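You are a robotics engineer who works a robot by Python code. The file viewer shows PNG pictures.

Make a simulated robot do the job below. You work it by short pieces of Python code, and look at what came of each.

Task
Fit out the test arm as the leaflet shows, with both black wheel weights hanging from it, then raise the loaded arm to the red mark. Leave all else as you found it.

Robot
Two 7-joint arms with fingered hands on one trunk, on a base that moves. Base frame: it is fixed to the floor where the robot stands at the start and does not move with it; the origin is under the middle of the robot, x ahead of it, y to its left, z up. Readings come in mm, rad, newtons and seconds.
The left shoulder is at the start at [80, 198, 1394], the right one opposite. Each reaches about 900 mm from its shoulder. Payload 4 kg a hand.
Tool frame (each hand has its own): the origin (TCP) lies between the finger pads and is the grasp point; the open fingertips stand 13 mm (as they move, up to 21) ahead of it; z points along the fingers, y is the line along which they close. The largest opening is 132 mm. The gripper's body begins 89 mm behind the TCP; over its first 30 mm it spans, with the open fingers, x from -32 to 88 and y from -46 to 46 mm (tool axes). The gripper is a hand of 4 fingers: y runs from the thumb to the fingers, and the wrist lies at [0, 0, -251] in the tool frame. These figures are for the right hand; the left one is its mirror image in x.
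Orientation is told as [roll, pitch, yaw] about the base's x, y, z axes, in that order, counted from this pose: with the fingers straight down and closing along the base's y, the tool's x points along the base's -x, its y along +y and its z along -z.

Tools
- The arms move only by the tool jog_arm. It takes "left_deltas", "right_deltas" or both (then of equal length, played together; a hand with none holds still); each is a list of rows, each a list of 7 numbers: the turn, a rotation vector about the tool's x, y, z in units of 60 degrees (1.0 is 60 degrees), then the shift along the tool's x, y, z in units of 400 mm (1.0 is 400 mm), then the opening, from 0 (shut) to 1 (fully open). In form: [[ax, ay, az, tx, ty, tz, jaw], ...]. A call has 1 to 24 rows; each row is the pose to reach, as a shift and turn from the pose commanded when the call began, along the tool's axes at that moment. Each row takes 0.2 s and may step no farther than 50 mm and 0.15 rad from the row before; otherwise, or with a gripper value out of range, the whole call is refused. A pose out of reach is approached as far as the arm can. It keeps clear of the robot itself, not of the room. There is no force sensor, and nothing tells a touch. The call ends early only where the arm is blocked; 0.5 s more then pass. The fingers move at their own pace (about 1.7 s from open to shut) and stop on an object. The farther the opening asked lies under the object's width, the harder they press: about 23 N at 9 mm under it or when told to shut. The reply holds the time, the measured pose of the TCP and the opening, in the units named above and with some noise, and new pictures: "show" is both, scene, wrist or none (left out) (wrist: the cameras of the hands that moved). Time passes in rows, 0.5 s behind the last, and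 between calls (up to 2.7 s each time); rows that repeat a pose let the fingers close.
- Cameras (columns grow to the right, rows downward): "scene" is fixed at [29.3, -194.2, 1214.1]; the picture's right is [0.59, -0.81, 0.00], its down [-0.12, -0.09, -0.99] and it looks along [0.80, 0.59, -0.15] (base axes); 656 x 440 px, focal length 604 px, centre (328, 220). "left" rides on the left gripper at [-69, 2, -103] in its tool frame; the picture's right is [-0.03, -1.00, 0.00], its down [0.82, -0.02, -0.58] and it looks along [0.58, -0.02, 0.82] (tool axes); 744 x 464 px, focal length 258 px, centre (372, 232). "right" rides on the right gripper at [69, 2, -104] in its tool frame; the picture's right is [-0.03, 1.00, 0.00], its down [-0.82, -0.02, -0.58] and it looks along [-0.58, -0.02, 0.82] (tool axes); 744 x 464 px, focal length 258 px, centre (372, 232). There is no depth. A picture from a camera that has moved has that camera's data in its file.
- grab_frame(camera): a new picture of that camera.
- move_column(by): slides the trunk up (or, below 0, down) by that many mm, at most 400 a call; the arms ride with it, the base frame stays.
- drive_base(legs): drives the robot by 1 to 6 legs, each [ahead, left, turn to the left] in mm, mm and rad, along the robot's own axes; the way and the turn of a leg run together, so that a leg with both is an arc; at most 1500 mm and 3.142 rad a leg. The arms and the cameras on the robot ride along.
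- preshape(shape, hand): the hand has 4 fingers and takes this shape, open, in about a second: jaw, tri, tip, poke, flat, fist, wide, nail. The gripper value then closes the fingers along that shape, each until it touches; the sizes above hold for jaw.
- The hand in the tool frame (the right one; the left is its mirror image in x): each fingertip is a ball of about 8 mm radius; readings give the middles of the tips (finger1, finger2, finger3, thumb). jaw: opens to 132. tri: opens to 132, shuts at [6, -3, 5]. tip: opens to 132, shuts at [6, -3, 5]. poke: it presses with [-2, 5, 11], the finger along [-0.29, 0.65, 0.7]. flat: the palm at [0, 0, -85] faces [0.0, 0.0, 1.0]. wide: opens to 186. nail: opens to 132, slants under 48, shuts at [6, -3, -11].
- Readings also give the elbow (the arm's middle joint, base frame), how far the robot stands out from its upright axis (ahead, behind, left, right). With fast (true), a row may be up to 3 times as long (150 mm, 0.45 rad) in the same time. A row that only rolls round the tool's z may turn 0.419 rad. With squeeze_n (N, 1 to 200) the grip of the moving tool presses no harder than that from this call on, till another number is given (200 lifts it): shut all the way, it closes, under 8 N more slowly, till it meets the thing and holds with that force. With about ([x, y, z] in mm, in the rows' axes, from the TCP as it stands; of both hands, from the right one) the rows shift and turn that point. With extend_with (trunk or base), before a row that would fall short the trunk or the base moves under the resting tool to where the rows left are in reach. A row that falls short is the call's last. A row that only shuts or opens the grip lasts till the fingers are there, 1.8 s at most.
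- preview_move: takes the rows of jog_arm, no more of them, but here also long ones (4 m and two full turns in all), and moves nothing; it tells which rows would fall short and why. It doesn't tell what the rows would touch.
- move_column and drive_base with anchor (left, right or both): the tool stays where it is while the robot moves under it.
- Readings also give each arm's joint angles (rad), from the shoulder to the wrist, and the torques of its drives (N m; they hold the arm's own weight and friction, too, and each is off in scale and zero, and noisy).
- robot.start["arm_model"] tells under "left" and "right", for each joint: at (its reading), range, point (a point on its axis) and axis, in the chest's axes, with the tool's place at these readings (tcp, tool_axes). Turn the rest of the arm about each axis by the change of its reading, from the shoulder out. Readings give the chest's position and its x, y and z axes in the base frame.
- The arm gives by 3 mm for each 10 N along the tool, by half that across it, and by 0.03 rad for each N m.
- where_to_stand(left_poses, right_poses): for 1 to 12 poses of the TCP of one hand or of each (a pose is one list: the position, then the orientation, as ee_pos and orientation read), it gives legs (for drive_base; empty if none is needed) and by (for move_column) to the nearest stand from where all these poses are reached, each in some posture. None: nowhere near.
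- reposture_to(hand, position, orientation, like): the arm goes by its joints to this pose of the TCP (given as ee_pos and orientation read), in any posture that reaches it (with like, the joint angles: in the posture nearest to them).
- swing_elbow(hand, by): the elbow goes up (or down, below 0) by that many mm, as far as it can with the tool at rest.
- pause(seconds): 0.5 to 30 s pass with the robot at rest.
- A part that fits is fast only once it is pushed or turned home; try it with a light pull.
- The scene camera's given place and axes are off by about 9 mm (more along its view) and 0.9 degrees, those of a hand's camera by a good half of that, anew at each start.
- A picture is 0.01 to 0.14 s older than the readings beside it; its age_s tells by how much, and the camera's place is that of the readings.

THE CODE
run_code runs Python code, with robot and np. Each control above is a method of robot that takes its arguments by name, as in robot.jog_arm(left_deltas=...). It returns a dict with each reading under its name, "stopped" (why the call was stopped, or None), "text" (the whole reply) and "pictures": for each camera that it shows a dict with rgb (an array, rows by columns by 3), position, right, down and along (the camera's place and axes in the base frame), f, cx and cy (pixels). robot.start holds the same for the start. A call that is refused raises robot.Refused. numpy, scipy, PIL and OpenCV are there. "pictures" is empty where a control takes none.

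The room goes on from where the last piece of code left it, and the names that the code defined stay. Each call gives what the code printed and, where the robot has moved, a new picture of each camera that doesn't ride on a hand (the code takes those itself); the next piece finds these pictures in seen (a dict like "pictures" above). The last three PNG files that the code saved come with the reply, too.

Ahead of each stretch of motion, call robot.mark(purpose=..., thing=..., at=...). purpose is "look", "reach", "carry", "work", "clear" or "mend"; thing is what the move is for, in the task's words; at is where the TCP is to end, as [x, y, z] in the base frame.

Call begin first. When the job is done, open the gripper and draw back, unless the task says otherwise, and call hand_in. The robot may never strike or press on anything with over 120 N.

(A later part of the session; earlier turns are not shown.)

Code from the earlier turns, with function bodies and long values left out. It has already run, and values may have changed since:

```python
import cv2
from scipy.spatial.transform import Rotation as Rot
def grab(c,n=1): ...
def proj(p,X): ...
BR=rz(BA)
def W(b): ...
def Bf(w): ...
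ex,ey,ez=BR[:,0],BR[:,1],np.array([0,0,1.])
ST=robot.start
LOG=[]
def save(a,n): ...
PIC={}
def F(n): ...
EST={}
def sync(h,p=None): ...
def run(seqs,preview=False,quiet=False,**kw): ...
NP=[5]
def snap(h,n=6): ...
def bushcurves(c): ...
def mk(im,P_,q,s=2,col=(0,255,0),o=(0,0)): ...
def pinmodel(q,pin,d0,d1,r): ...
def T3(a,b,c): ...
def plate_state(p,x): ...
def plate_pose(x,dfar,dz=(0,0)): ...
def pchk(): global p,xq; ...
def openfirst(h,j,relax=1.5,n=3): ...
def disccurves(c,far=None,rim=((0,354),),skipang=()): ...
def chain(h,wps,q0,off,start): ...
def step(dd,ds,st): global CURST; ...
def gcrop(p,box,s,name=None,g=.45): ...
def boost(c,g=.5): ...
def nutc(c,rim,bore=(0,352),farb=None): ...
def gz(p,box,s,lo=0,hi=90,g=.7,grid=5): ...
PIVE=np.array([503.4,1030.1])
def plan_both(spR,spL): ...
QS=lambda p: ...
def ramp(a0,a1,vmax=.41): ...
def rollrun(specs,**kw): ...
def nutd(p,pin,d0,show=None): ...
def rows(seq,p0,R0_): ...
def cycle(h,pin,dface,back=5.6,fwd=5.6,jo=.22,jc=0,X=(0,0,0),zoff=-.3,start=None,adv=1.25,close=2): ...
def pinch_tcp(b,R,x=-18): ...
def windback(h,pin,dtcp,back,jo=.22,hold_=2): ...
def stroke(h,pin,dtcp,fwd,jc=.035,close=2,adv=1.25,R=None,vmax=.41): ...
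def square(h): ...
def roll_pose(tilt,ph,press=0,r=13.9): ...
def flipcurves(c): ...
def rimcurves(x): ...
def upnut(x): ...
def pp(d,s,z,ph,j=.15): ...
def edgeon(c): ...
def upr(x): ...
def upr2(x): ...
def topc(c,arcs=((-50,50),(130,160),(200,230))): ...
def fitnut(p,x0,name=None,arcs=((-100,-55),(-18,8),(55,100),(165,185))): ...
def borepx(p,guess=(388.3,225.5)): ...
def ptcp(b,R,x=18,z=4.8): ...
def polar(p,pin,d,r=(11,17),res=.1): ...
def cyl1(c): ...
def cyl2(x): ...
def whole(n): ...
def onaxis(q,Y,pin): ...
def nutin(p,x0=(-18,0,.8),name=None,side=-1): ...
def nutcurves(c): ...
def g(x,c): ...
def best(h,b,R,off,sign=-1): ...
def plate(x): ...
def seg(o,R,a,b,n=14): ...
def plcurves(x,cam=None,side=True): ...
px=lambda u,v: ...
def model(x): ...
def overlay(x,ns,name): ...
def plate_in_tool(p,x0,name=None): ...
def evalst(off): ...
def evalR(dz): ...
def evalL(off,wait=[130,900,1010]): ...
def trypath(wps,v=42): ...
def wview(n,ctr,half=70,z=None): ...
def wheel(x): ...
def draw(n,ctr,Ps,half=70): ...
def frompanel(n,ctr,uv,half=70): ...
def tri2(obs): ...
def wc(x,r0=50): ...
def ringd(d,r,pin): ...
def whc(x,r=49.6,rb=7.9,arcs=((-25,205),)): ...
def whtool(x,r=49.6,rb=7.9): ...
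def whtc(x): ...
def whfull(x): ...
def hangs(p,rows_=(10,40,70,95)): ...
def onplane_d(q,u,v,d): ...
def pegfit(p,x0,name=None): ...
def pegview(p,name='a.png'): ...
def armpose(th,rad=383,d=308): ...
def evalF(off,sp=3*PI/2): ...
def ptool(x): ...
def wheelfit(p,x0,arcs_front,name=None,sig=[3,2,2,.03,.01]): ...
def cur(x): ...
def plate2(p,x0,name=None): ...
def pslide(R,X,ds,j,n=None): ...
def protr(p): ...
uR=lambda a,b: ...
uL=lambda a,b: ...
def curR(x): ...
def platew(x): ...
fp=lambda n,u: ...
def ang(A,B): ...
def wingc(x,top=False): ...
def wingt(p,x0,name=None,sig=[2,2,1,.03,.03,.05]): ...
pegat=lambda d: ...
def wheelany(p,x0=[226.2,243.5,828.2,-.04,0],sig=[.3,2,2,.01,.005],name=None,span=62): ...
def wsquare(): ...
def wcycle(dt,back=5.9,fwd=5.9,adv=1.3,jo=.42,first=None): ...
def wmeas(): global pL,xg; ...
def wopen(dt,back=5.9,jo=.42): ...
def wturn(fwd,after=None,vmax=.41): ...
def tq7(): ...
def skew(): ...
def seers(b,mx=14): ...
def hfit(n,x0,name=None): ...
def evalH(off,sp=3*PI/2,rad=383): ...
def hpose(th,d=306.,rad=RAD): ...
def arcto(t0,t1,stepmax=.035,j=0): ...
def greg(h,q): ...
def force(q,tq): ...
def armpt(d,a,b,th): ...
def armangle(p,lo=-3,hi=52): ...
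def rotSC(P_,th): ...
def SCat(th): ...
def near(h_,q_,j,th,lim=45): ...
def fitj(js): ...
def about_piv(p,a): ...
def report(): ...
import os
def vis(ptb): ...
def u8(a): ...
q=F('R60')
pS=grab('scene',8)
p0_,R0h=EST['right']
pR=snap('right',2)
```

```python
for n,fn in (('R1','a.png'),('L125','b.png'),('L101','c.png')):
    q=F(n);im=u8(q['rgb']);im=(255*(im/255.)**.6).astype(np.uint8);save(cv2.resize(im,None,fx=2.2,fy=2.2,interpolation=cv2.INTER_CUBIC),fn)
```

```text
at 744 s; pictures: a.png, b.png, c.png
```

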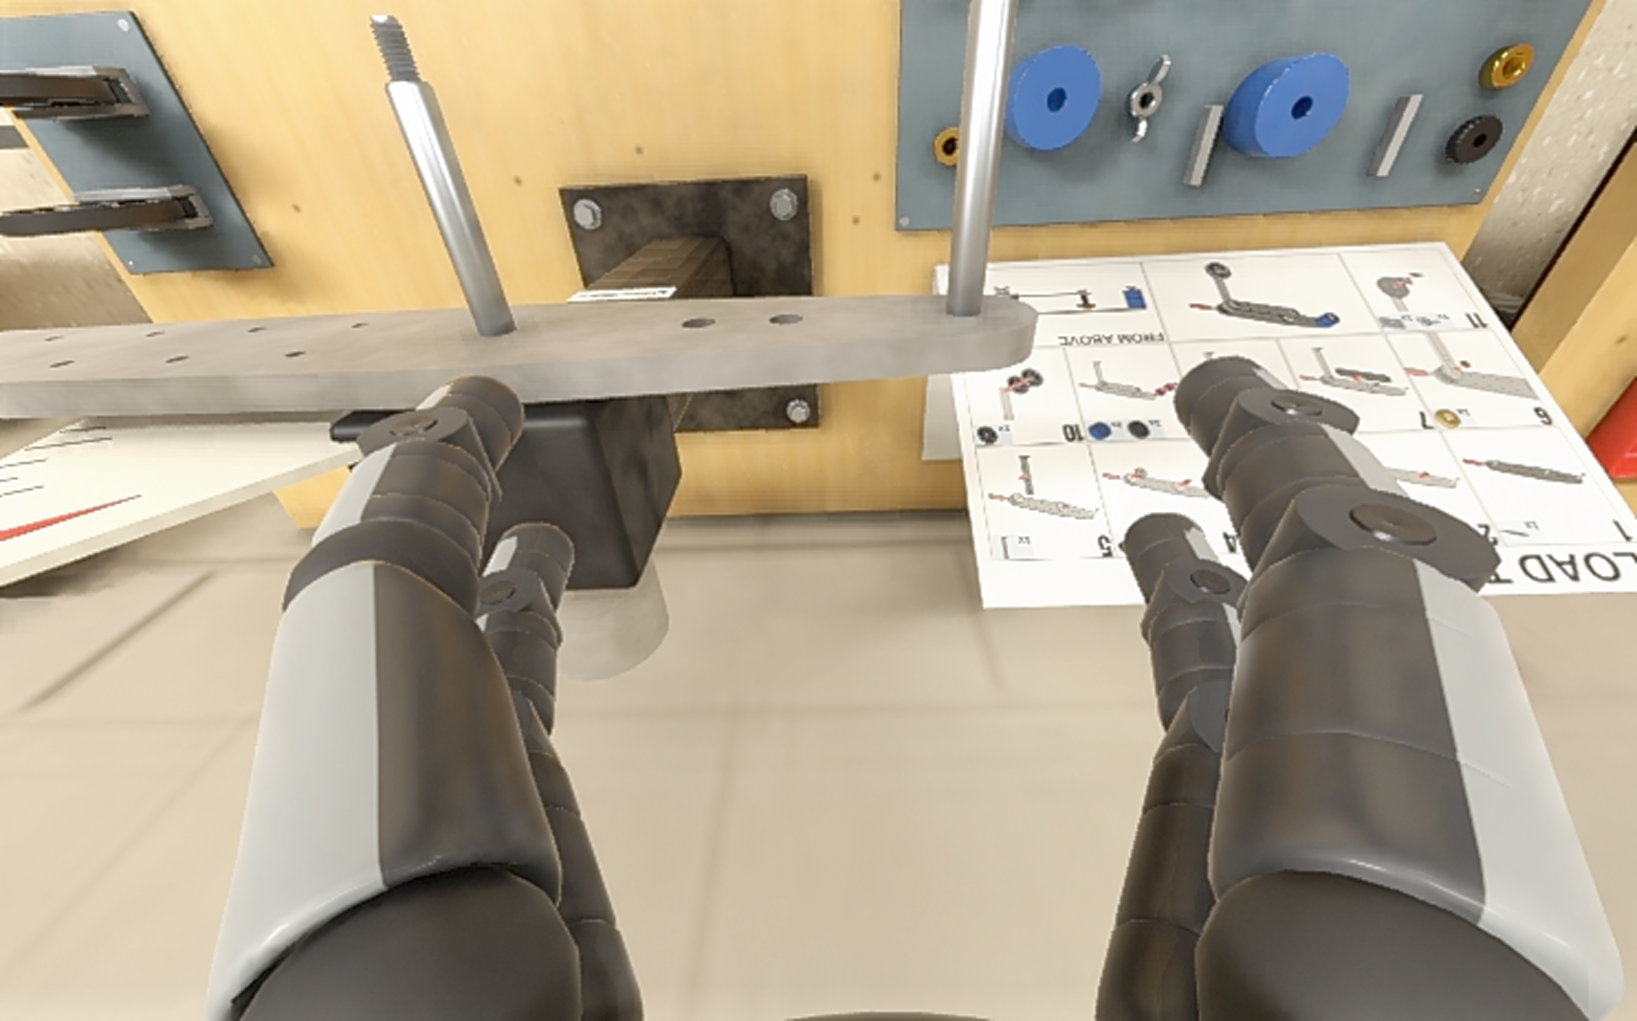

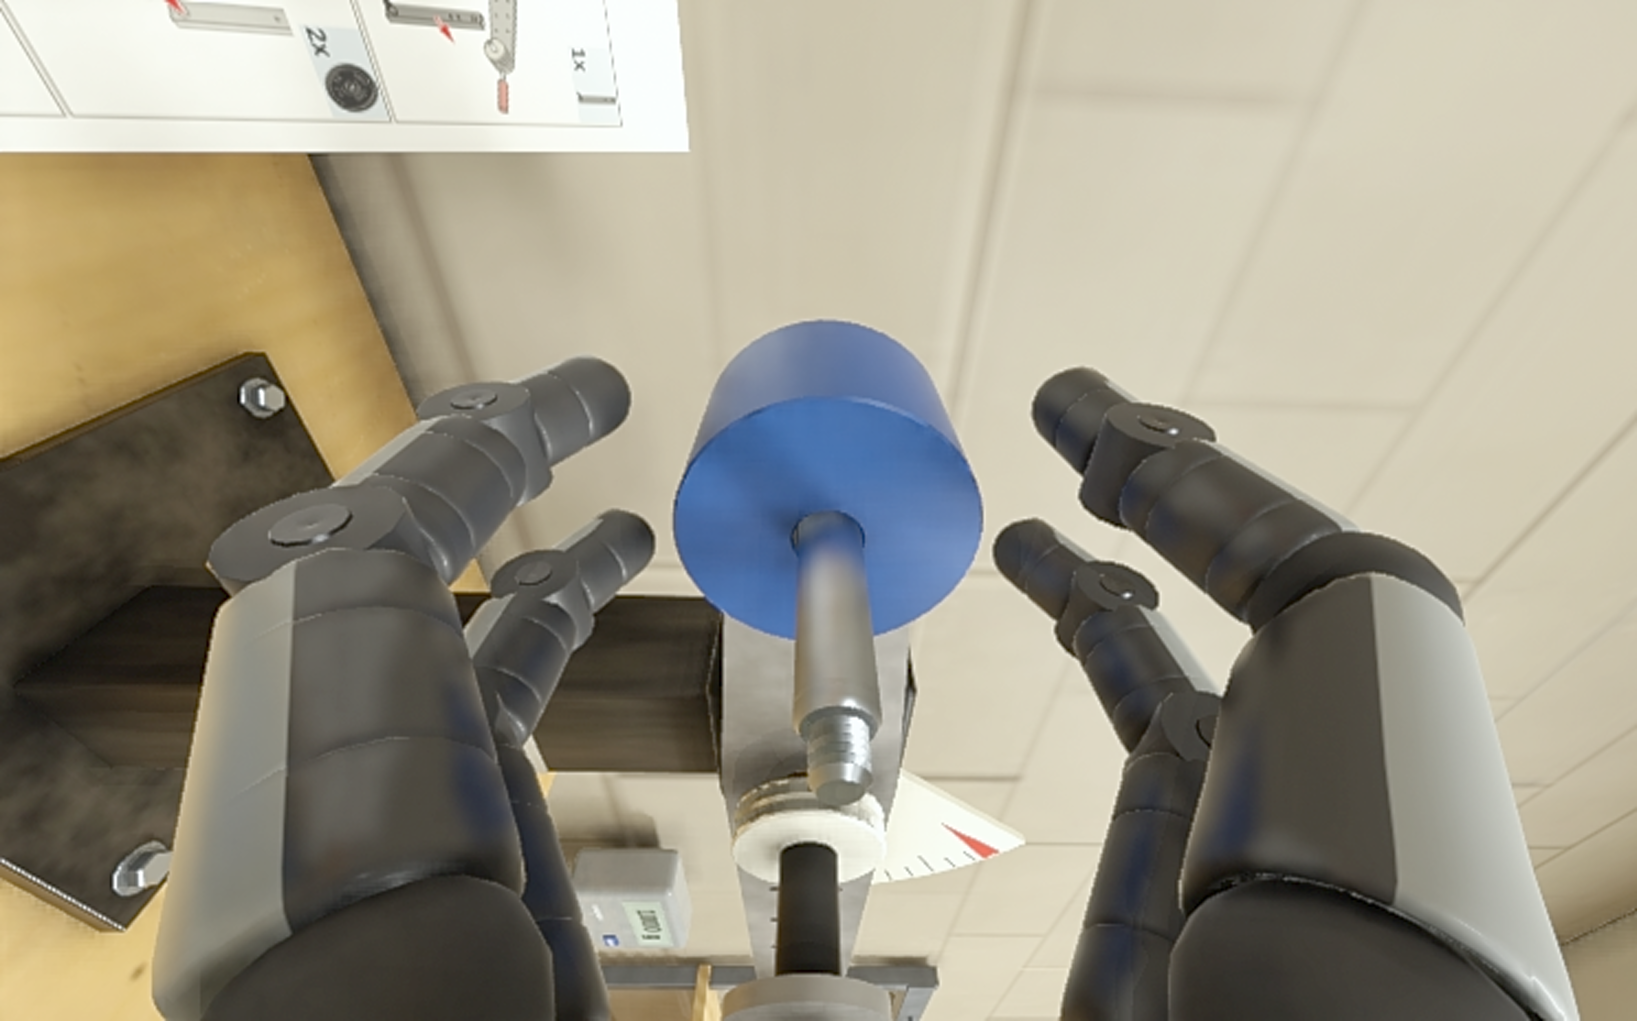

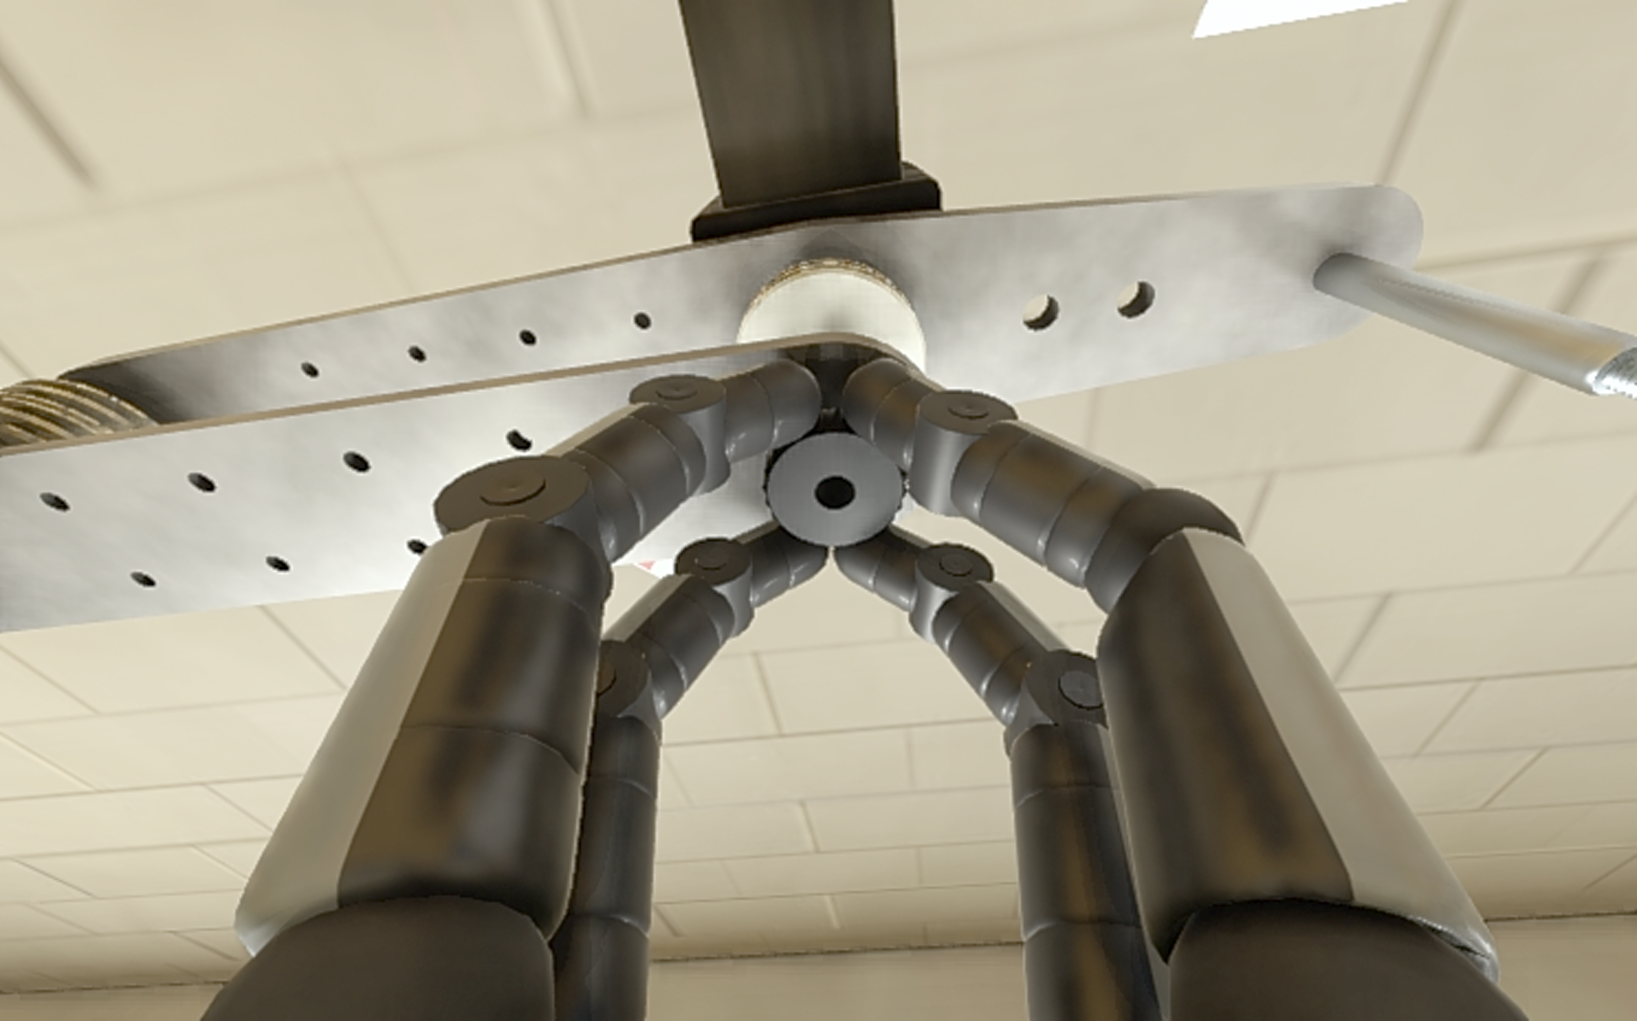

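```python
robot.mark(purpose='mend',thing='loaded test arm (red handle)',at=[float(x) for x in about_piv(EST['right'][0],-.06)])
for k in range(2):
    p0_,R0h=EST['right']
    run({'right':[(about_piv(p0_,a),R0h,0) for a in (-.016,-.032)]},quiet=True)
    report();print(ST['chest position'],ST['chest axes'][2],ST['left_joint torques'],ST['right_orientation'])
```

```text
residual [-7.6 17.3 18.5 14.   5.3  5.7 -0. ] force by hand (d,s,z) [-14.9  15.7  26.5] moment [-0.09  0.48  0.02]
pic L205
hand th 31.81 d 325.5 rad 371.9 | tan 30.8 radial 0.7 axial -14.9 | arm (30.4, 1389) tips [[17.9, 1.9, -1.1], [-17.7, -4.2, -2.8], [-17.7, -14.5, 3.0], [17.5, -21.3, 5.4]] tq [-7.77, 31.86, 29.76, 17.77, 5.47, 6.82, 0.2]
[498.3, 586.4, 1153.2] [0.0074, -0.0076, 0.9999] [-0.24, 3.27, 11.42, 9.87, -1.17, -0.15, 0.03] [1.408, -0.644, -1.538]
residual [-3.4  8.9 11.8 10.5  3.3  2.7  0.1] force by hand (d,s,z) [-22.3  11.   11.5] moment [ 0.03 -0.14 -0.37]
pic L206
hand th 31.38 d 324.9 rad 372.3 | tan 15.6 radial -3.4 axial -22.3 | arm (30.35, 1762) tips [[17.7, 3.6, -0.3], [-17.6, -1.9, -2.3], [-17.5, -11.2, 2.4], [18.0, -17.9, 5.3]] tq [-3.64, 23.47, 23.2, 14.39, 3.5, 3.84, 0.28]
[498.3, 588.3, 1153.4] [0.007, -0.0051, 1.0] [-0.12, 3.34, 11.67, 10.08, -1.11, -0.14, 0.0] [1.419, -0.65, -1.542]
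at 745 s; pictures: scene
```

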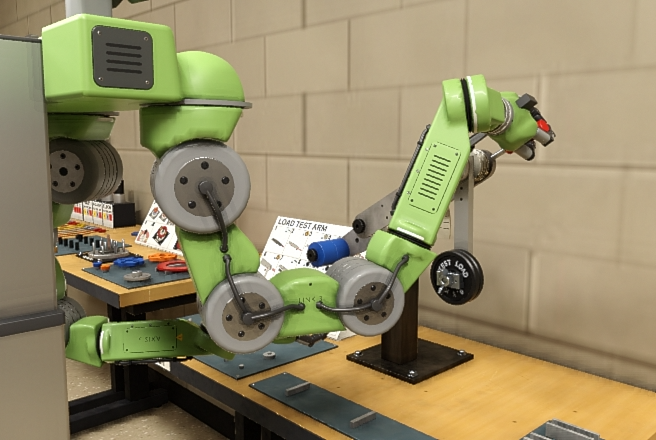

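```python
p0_,R0h=EST['right']
ax=ex  # roll about the bench's depth axis
def rollby(R,a): return Rot.from_rotvec(-ex*a).as_matrix()@R
print('check roll sign',np.abs(rollby(hpose(.5)[1],.1)-hpose(.6)[1]).max())
seq=[(about_piv(p0_,-.028*f)+ex*12*f,rollby(R0h,-.07*f),0) for f in (.33,.67,1)]
run({'right':seq},quiet=True)
report();print(ST['chest position'],ST['chest axes'][2],ST['right_orientation'])
pR=snap('right',2);save(cv2.resize(u8(pR['rgb']),None,fx=1.6,fy=1.6,interpolation=cv2.INTER_CUBIC),'b.png')
```

```text
check roll sign 1.1102230246251565e-16
residual [-2.1  5.3  6.5  5.8  1.8  1.7  0.2] force by hand (d,s,z) [-10.7   6.2   7.2] moment [ 0.16  0.   -0.31]
pic L207
hand th 30.62 d 330.2 rad 373.6 | tan 9.3 radial -1.7 axial -10.7 | arm (30.55, 1179) tips [[17.8, 0.4, -0.5], [-18.0, 0.0, -2.2], [-17.5, -8.7, 3.2], [18.2, -9.4, 2.1]] tq [-2.27, 20.29, 18.07, 9.94, 2.03, 2.86, 0.43]
[495.0, 590.2, 1153.9] [0.0041, -0.003, 1.0] [1.446, -0.589, -1.562]
pic R208
at 746 s; pictures: scene, b.png
```

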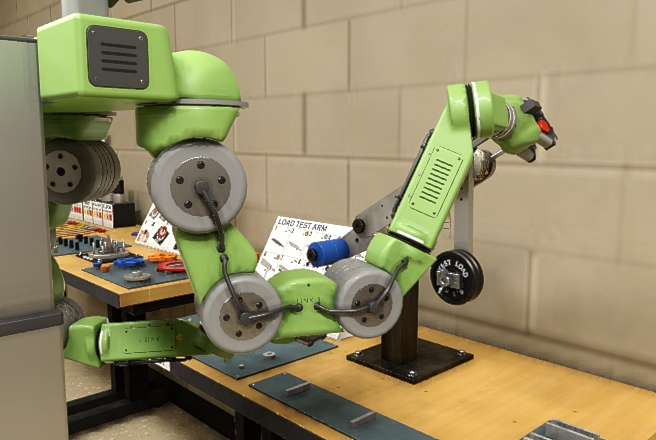

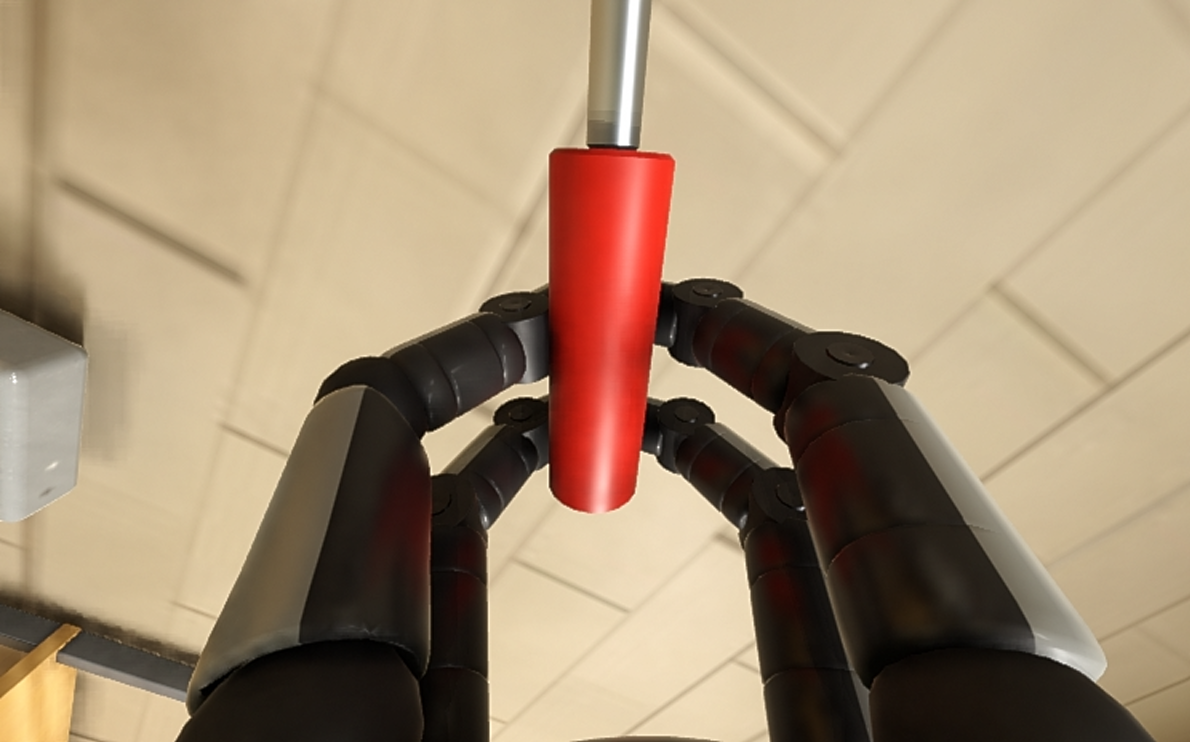

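```python
p0_,R0h=EST['right']
seq=[(about_piv(p0_,-.012*f),rollby(R0h,-.04*f),.27) for f in (.33,.67,1,1)]
run({'right':seq},quiet=True)
report();print(ST['chest position'],ST['chest axes'][2],ST['right_orientation'],ST['right_grip_width'])
sync('right')
pR=snap('right',2);save(cv2.resize(u8(pR['rgb']),None,fx=1.6,fy=1.6,interpolation=cv2.INTER_CUBIC),'b.png')
pL=globals()['L%d'%(NP[0]-1)];save(cv2.resize(u8(pL['rgb'][0:400,420:744]),None,fx=3.5,fy=3.5,interpolation=cv2.INTER_CUBIC),'a.png')
```

```text
residual [-0.4 -0.3  0.3  1.2 -0.1 -0.   0.1] force by hand (d,s,z) [-3.7  2.3 -1.1] moment [ 0.   -0.26 -0.62]
pic L209
hand th 29.53 d 328.1 rad 370.4 | tan 0.2 radial -2.6 axial -3.7 | arm (30.45, 1283) tips [[18.2, 26.0, 4.8], [-18.1, 25.3, 5.7], [-18.3, -24.7, 5.6], [18.5, -26.3, 5.0]] tq [-0.58, 14.73, 12.07, 5.48, 0.18, 1.15, 0.27]
[492.4, 592.9, 1155.0] [0.0014, -0.0008, 1.0] [1.438, -0.543, -1.56] 34.9
sync right [-7.4  5.5  5.2] [-6.7 -4.3 -4.8]
pic R210
at 747 s; pictures: scene, b.png, a.png
```

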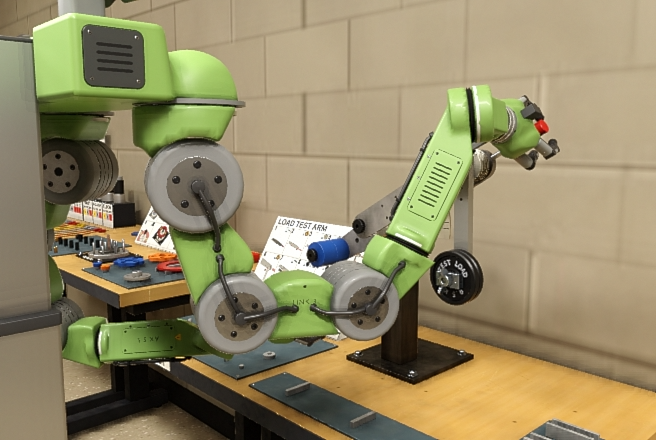

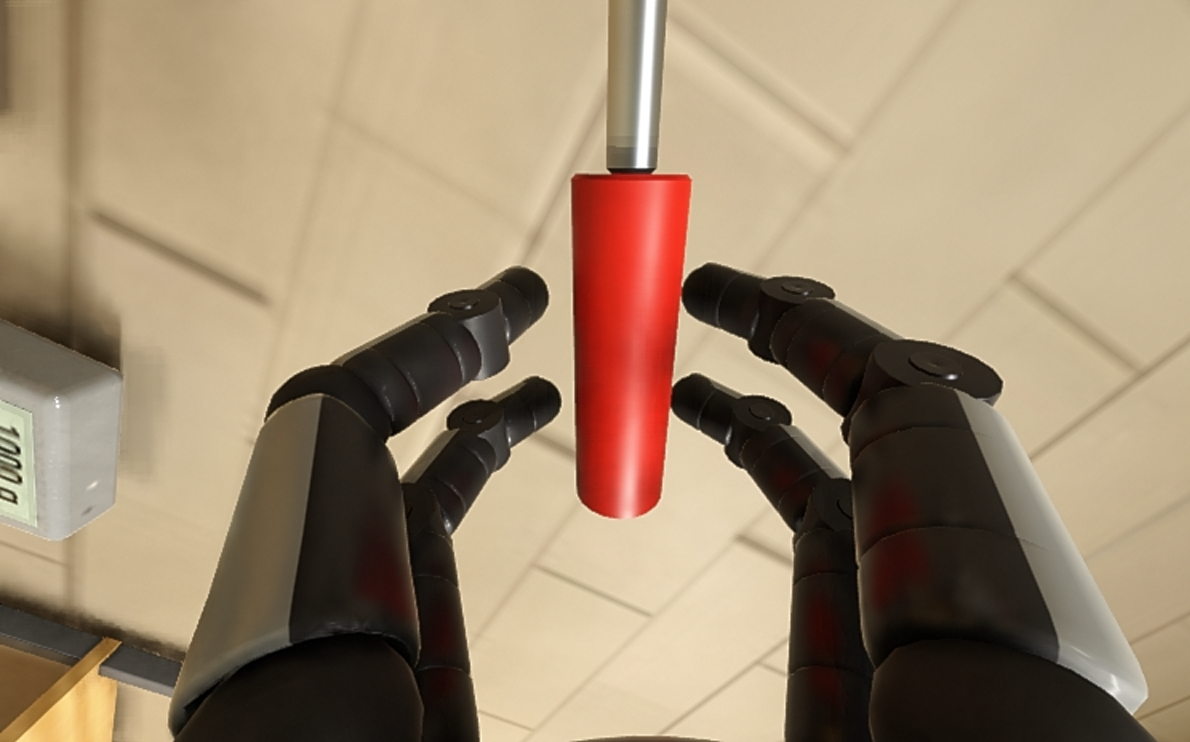

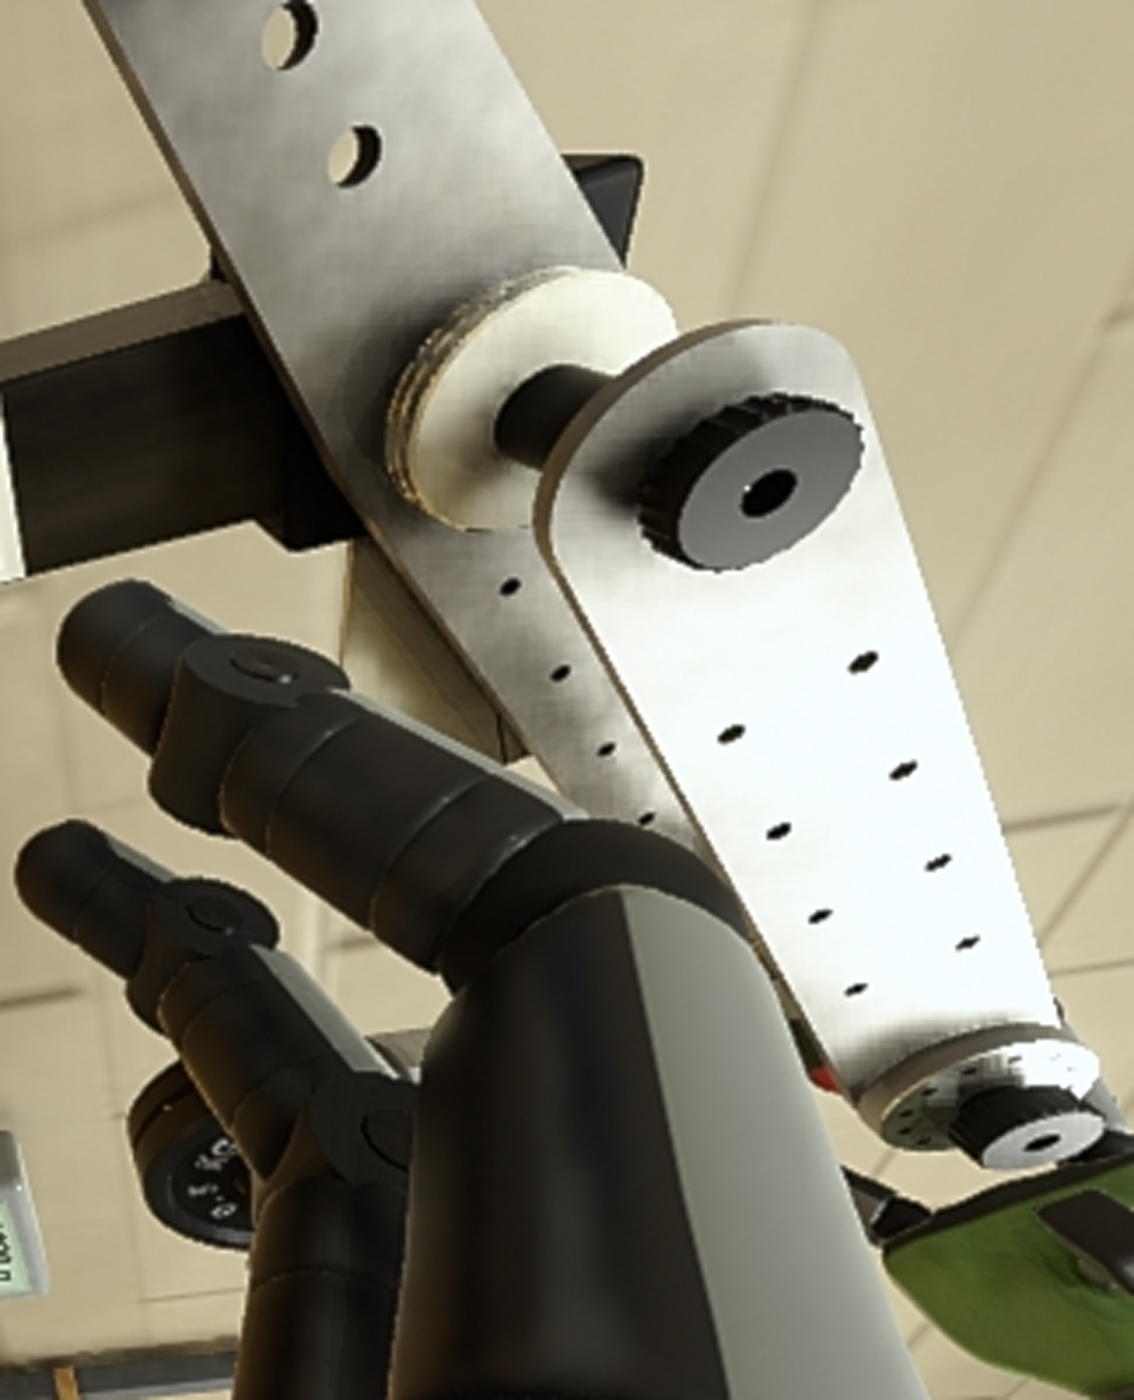

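```python
print('first lift:');force(LOG[-9]['right_joint angles'],LOG[-9]['right_joint torques']) if False else None
for r in LOG[-10:]:
    if abs(r['clock']-736.7)<.05: force(r['right_joint angles'],r['right_joint torques'])
TH=np.radians(30.2)
p1,R1_=hpose(TH,323)
print('turn needed',(BR.T@Rot.from_matrix(R1_@EST['right'][1].T).as_rotvec()).round(3),(BR.T@(p1-EST['right'][0])).round(1))
robot.mark(purpose='mend',thing='loaded test arm (red handle)',at=[float(x) for x in hpose(TH-.04,323)[0]])
seq=[(p1,R1_,.2),(p1,R1_,0)]
run({'right':seq},quiet=True)
report()
run({'right':[(*hpose(TH+a,323),0) for a in (-.012,-.024,-.036)]},quiet=True)
report()
```

```text
first lift:
residual [ 1.2 11.2 11.   8.3  1.9  4.   0.1] force by hand (d,s,z) [-0.5 -1.6 19.1] moment [ 0.03  0.11 -0.21]
turn needed [ 0.028 -0.04   0.001] [-5.1 -0.   5.1]
residual [-0.   1.5  2.3  2.8  0.6  0.1  0. ] force by hand (d,s,z) [-9.   2.3  1.1] moment [-0.03  0.04 -0.21]
pic L211
hand th 29.83 d 326.9 rad 371.9 | tan 2.1 radial -1.5 axial -9.0 | arm (29.75, 1705) tips [[18.7, 4.4, 3.3], [-18.4, 4.5, 4.3], [-18.2, -4.7, 3.8], [18.0, -8.0, 2.5]] tq [-0.22, 16.36, 14.09, 7.15, 0.81, 1.31, 0.22]
residual [ 2.1 -3.2 -0.7  1.5  0.  -1.5 -0.1] force by hand (d,s,z) [-17.4   0.6  -7.5] moment [-0.08 -0.39 -0.08]
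pic L212
hand th 28.52 d 327.7 rad 370.9 | tan -6.3 radial -4.1 axial -17.4 | arm (29.0, 1554) tips [[18.6, 4.5, 4.1], [-18.4, 4.5, 4.3], [-18.2, -4.7, 3.8], [17.4, -4.4, 0.9]] tq [1.92, 11.62, 11.27, 6.03, 0.29, -0.26, 0.07]
at 751 s; pictures: scene
```

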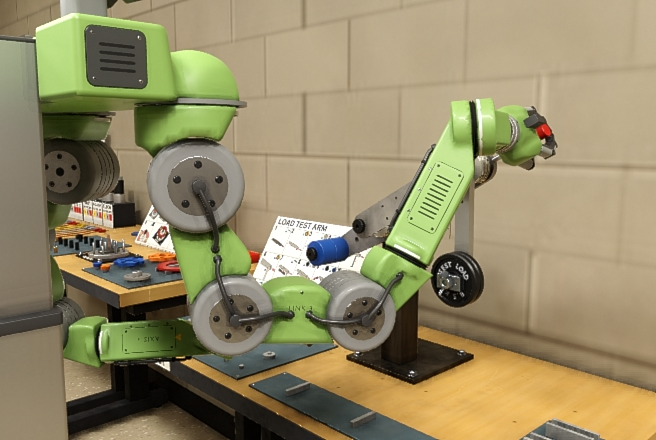

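```python
def rect(q,d,s0=560,s1=300,z0=980,z1=1200,k=4):
    ss=np.arange(s0,s1,-1/k);zz=np.arange(z1,z0,-1/k);S_,Z_=np.meshgrid(ss,zz)
    X=W([d,0,0])+S_[...,None]*ey+Z_[...,None]*ez;u=proj(q,X).astype(np.float32)
    return cv2.remap(u8(q['rgb']),u[...,0],u[...,1],cv2.INTER_CUBIC)
def ov(im,s0=560,z1=1200,k=4):
    im=im.copy();P=lambda s,z:(int((s0-s)*k),int((z1-z)*k))
    for a in range(0,60,15): cv2.line(im,P(*PIVE),P(PIVE[0]-200*np.cos(np.radians(a)),PIVE[1]+200*np.sin(np.radians(a))),(0,160,0),1)
    t=np.radians(30)
    for sg in(1,-1):
        pts=[(0,30.5*sg),(260,24*sg)];pp_=[P(PIVE[0]-a*np.cos(t)+b*np.sin(t),PIVE[1]+a*np.sin(t)+b*np.cos(t)) for a,b in pts];cv2.line(im,*pp_,(0,0,255),1)
    return im
ims=[ov(rect(F(n),325)) for n in('R2','R60','L105','R66')]
save(np.vstack([np.hstack(ims[:2]),np.hstack(ims[2:])]),'a.png')
pS=grab('scene',8)
save(cv2.resize(u8(pS['rgb'][90:340,280:570]),None,fx=5,fy=5,interpolation=cv2.INTER_CUBIC),'b.png')
```

```text
at 751 s; pictures: b.png
```

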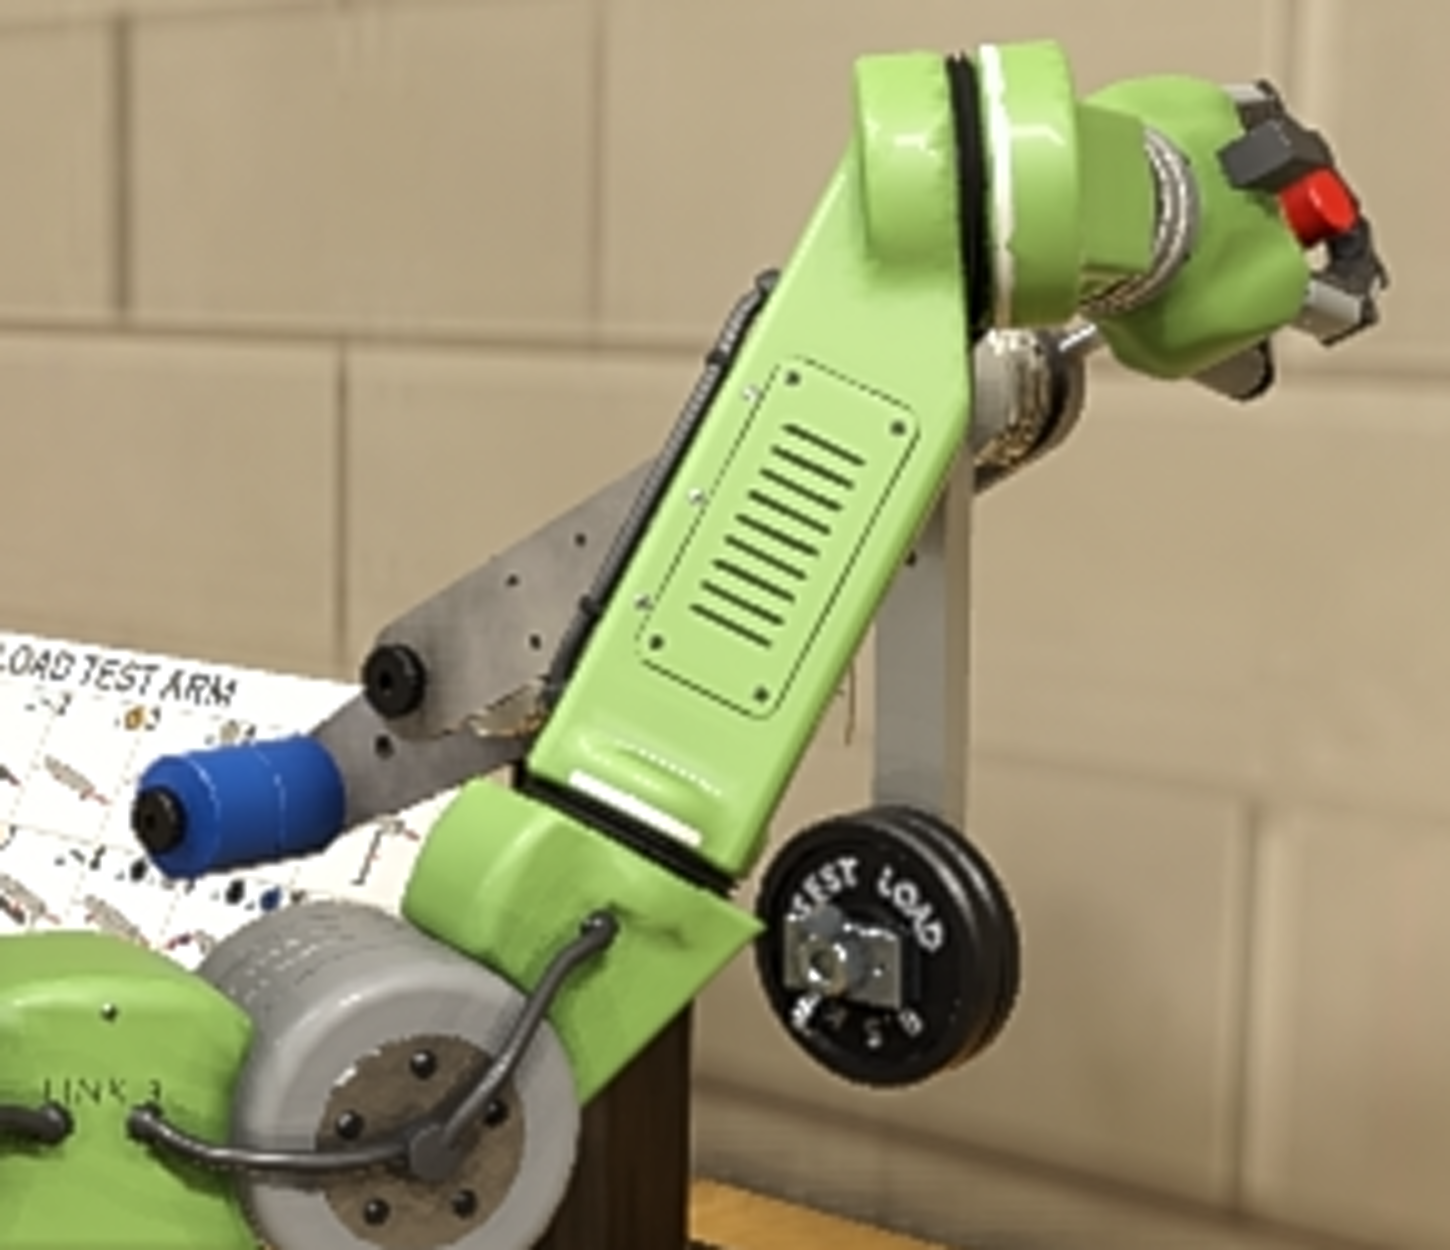

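```python
print(os.getcwd(),[i.shape for i in ims])
M=np.vstack([np.hstack(ims[:2]),np.hstack(ims[2:])]);save(cv2.resize(M,None,fx=.75,fy=.75,interpolation=cv2.INTER_AREA),'dial.png')
```

```text
/workdir/runs/start0 [(880, 1040, 3), (880, 1040, 3), (880, 1040, 3), (880, 1040, 3)]
at 751 s; pictures: dial.png
```

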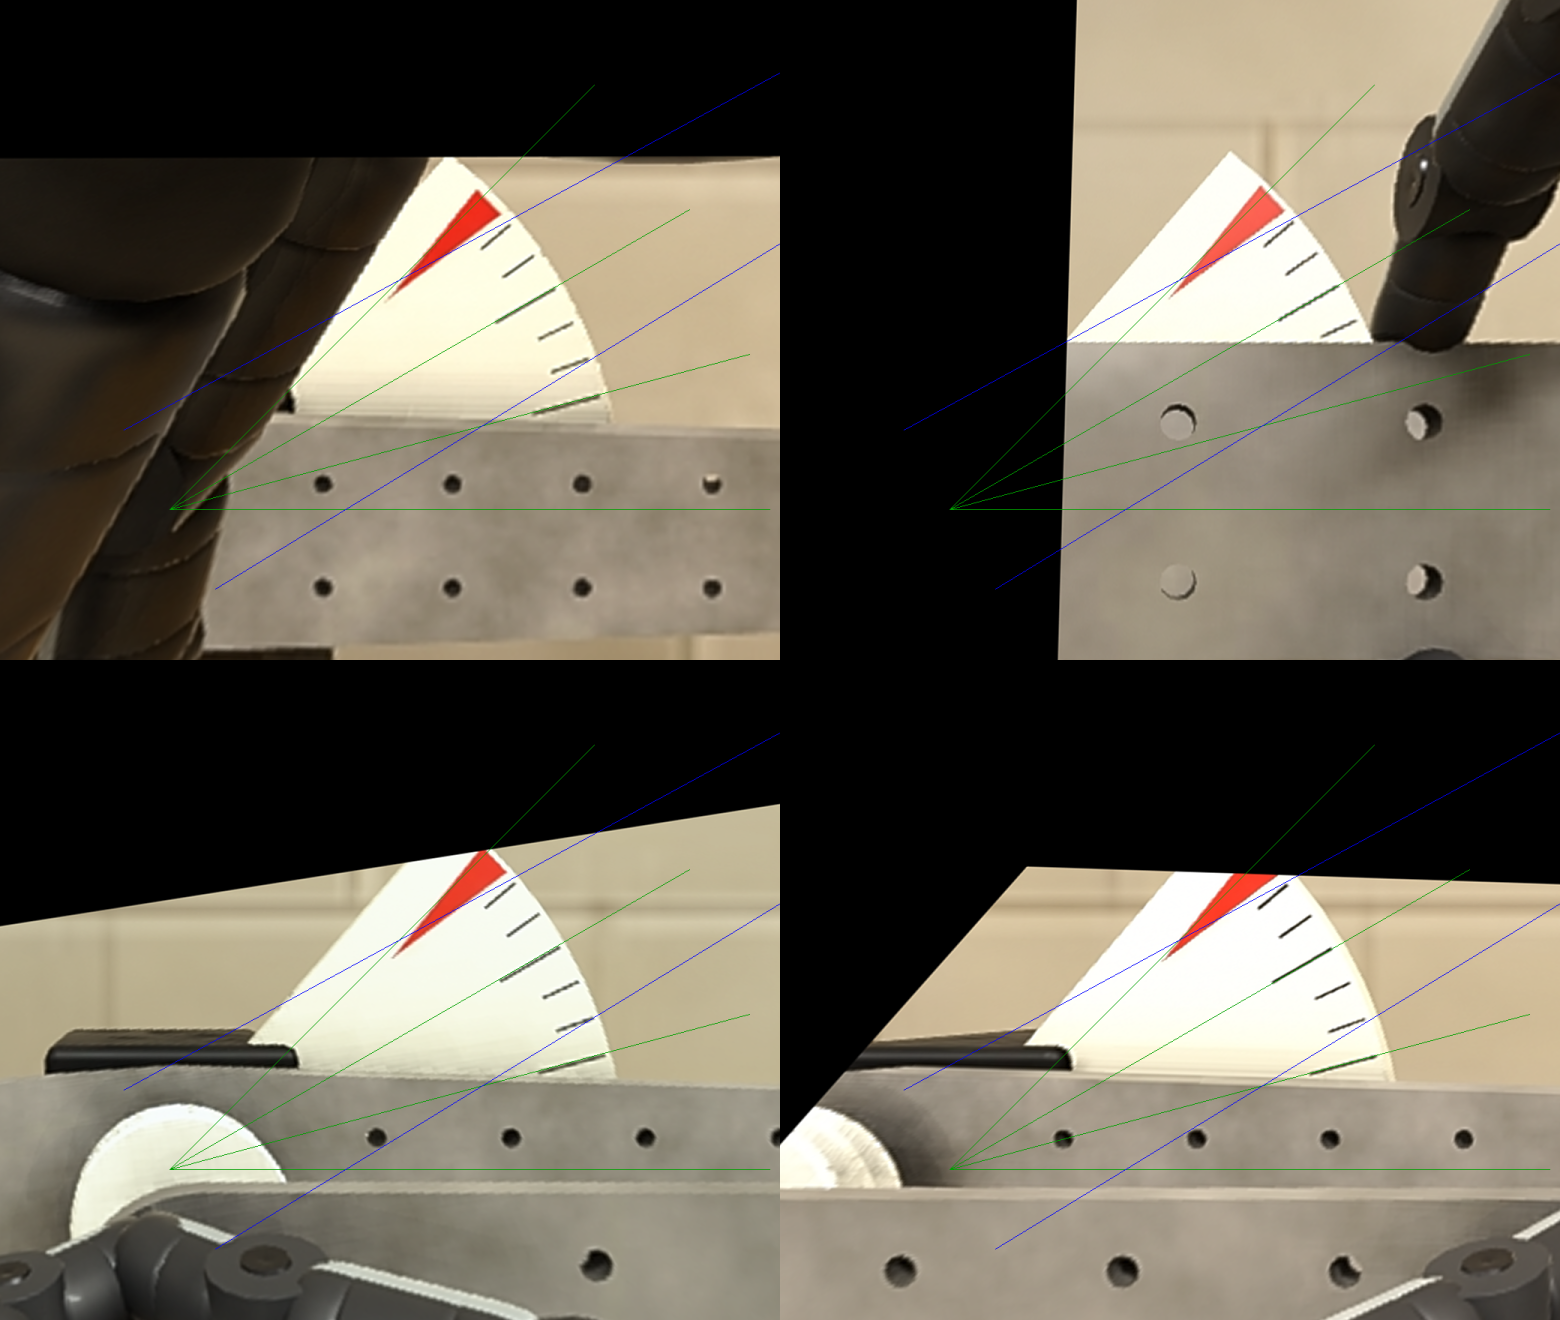

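```python
names=['L194','L196','L199','L203','L209','L212']
def rect2(q,d,cs,cz,half,k):
    ss=cs-np.arange(-half,half,1/k);zz=cz-np.arange(-half,half,1/k);S_,Z_=np.meshgrid(ss,zz)
    X=W([d,0,0])+S_[...,None]*ey+Z_[...,None]*ez;u=proj(q,X).astype(np.float32)
    return cv2.remap(u8(q['rgb']),u[...,0],u[...,1],cv2.INTER_CUBIC)
row1=[];row2=[]
for n in names[:3]+names[-1:]:
    q=F(n);a=rect2(q,214.5,PIVE[0],PIVE[1],24,8);row1.append((255*(a/255.)**.6).astype(np.uint8))
    a=rect2(q,280,PIVE[0],PIVE[1],48,4);row2.append(a)
save(np.vstack([np.hstack(row1),np.hstack(row2)]),'a.png')
save(np.hstack([cv2.resize(u8(F(n)['rgb'][0:400,420:744]),None,fx=2.4,fy=2.4,interpolation=cv2.INTER_CUBIC) for n in('L194','L199')]),'b.png')
```

```text
at 751 s; pictures: a.png, b.png
```

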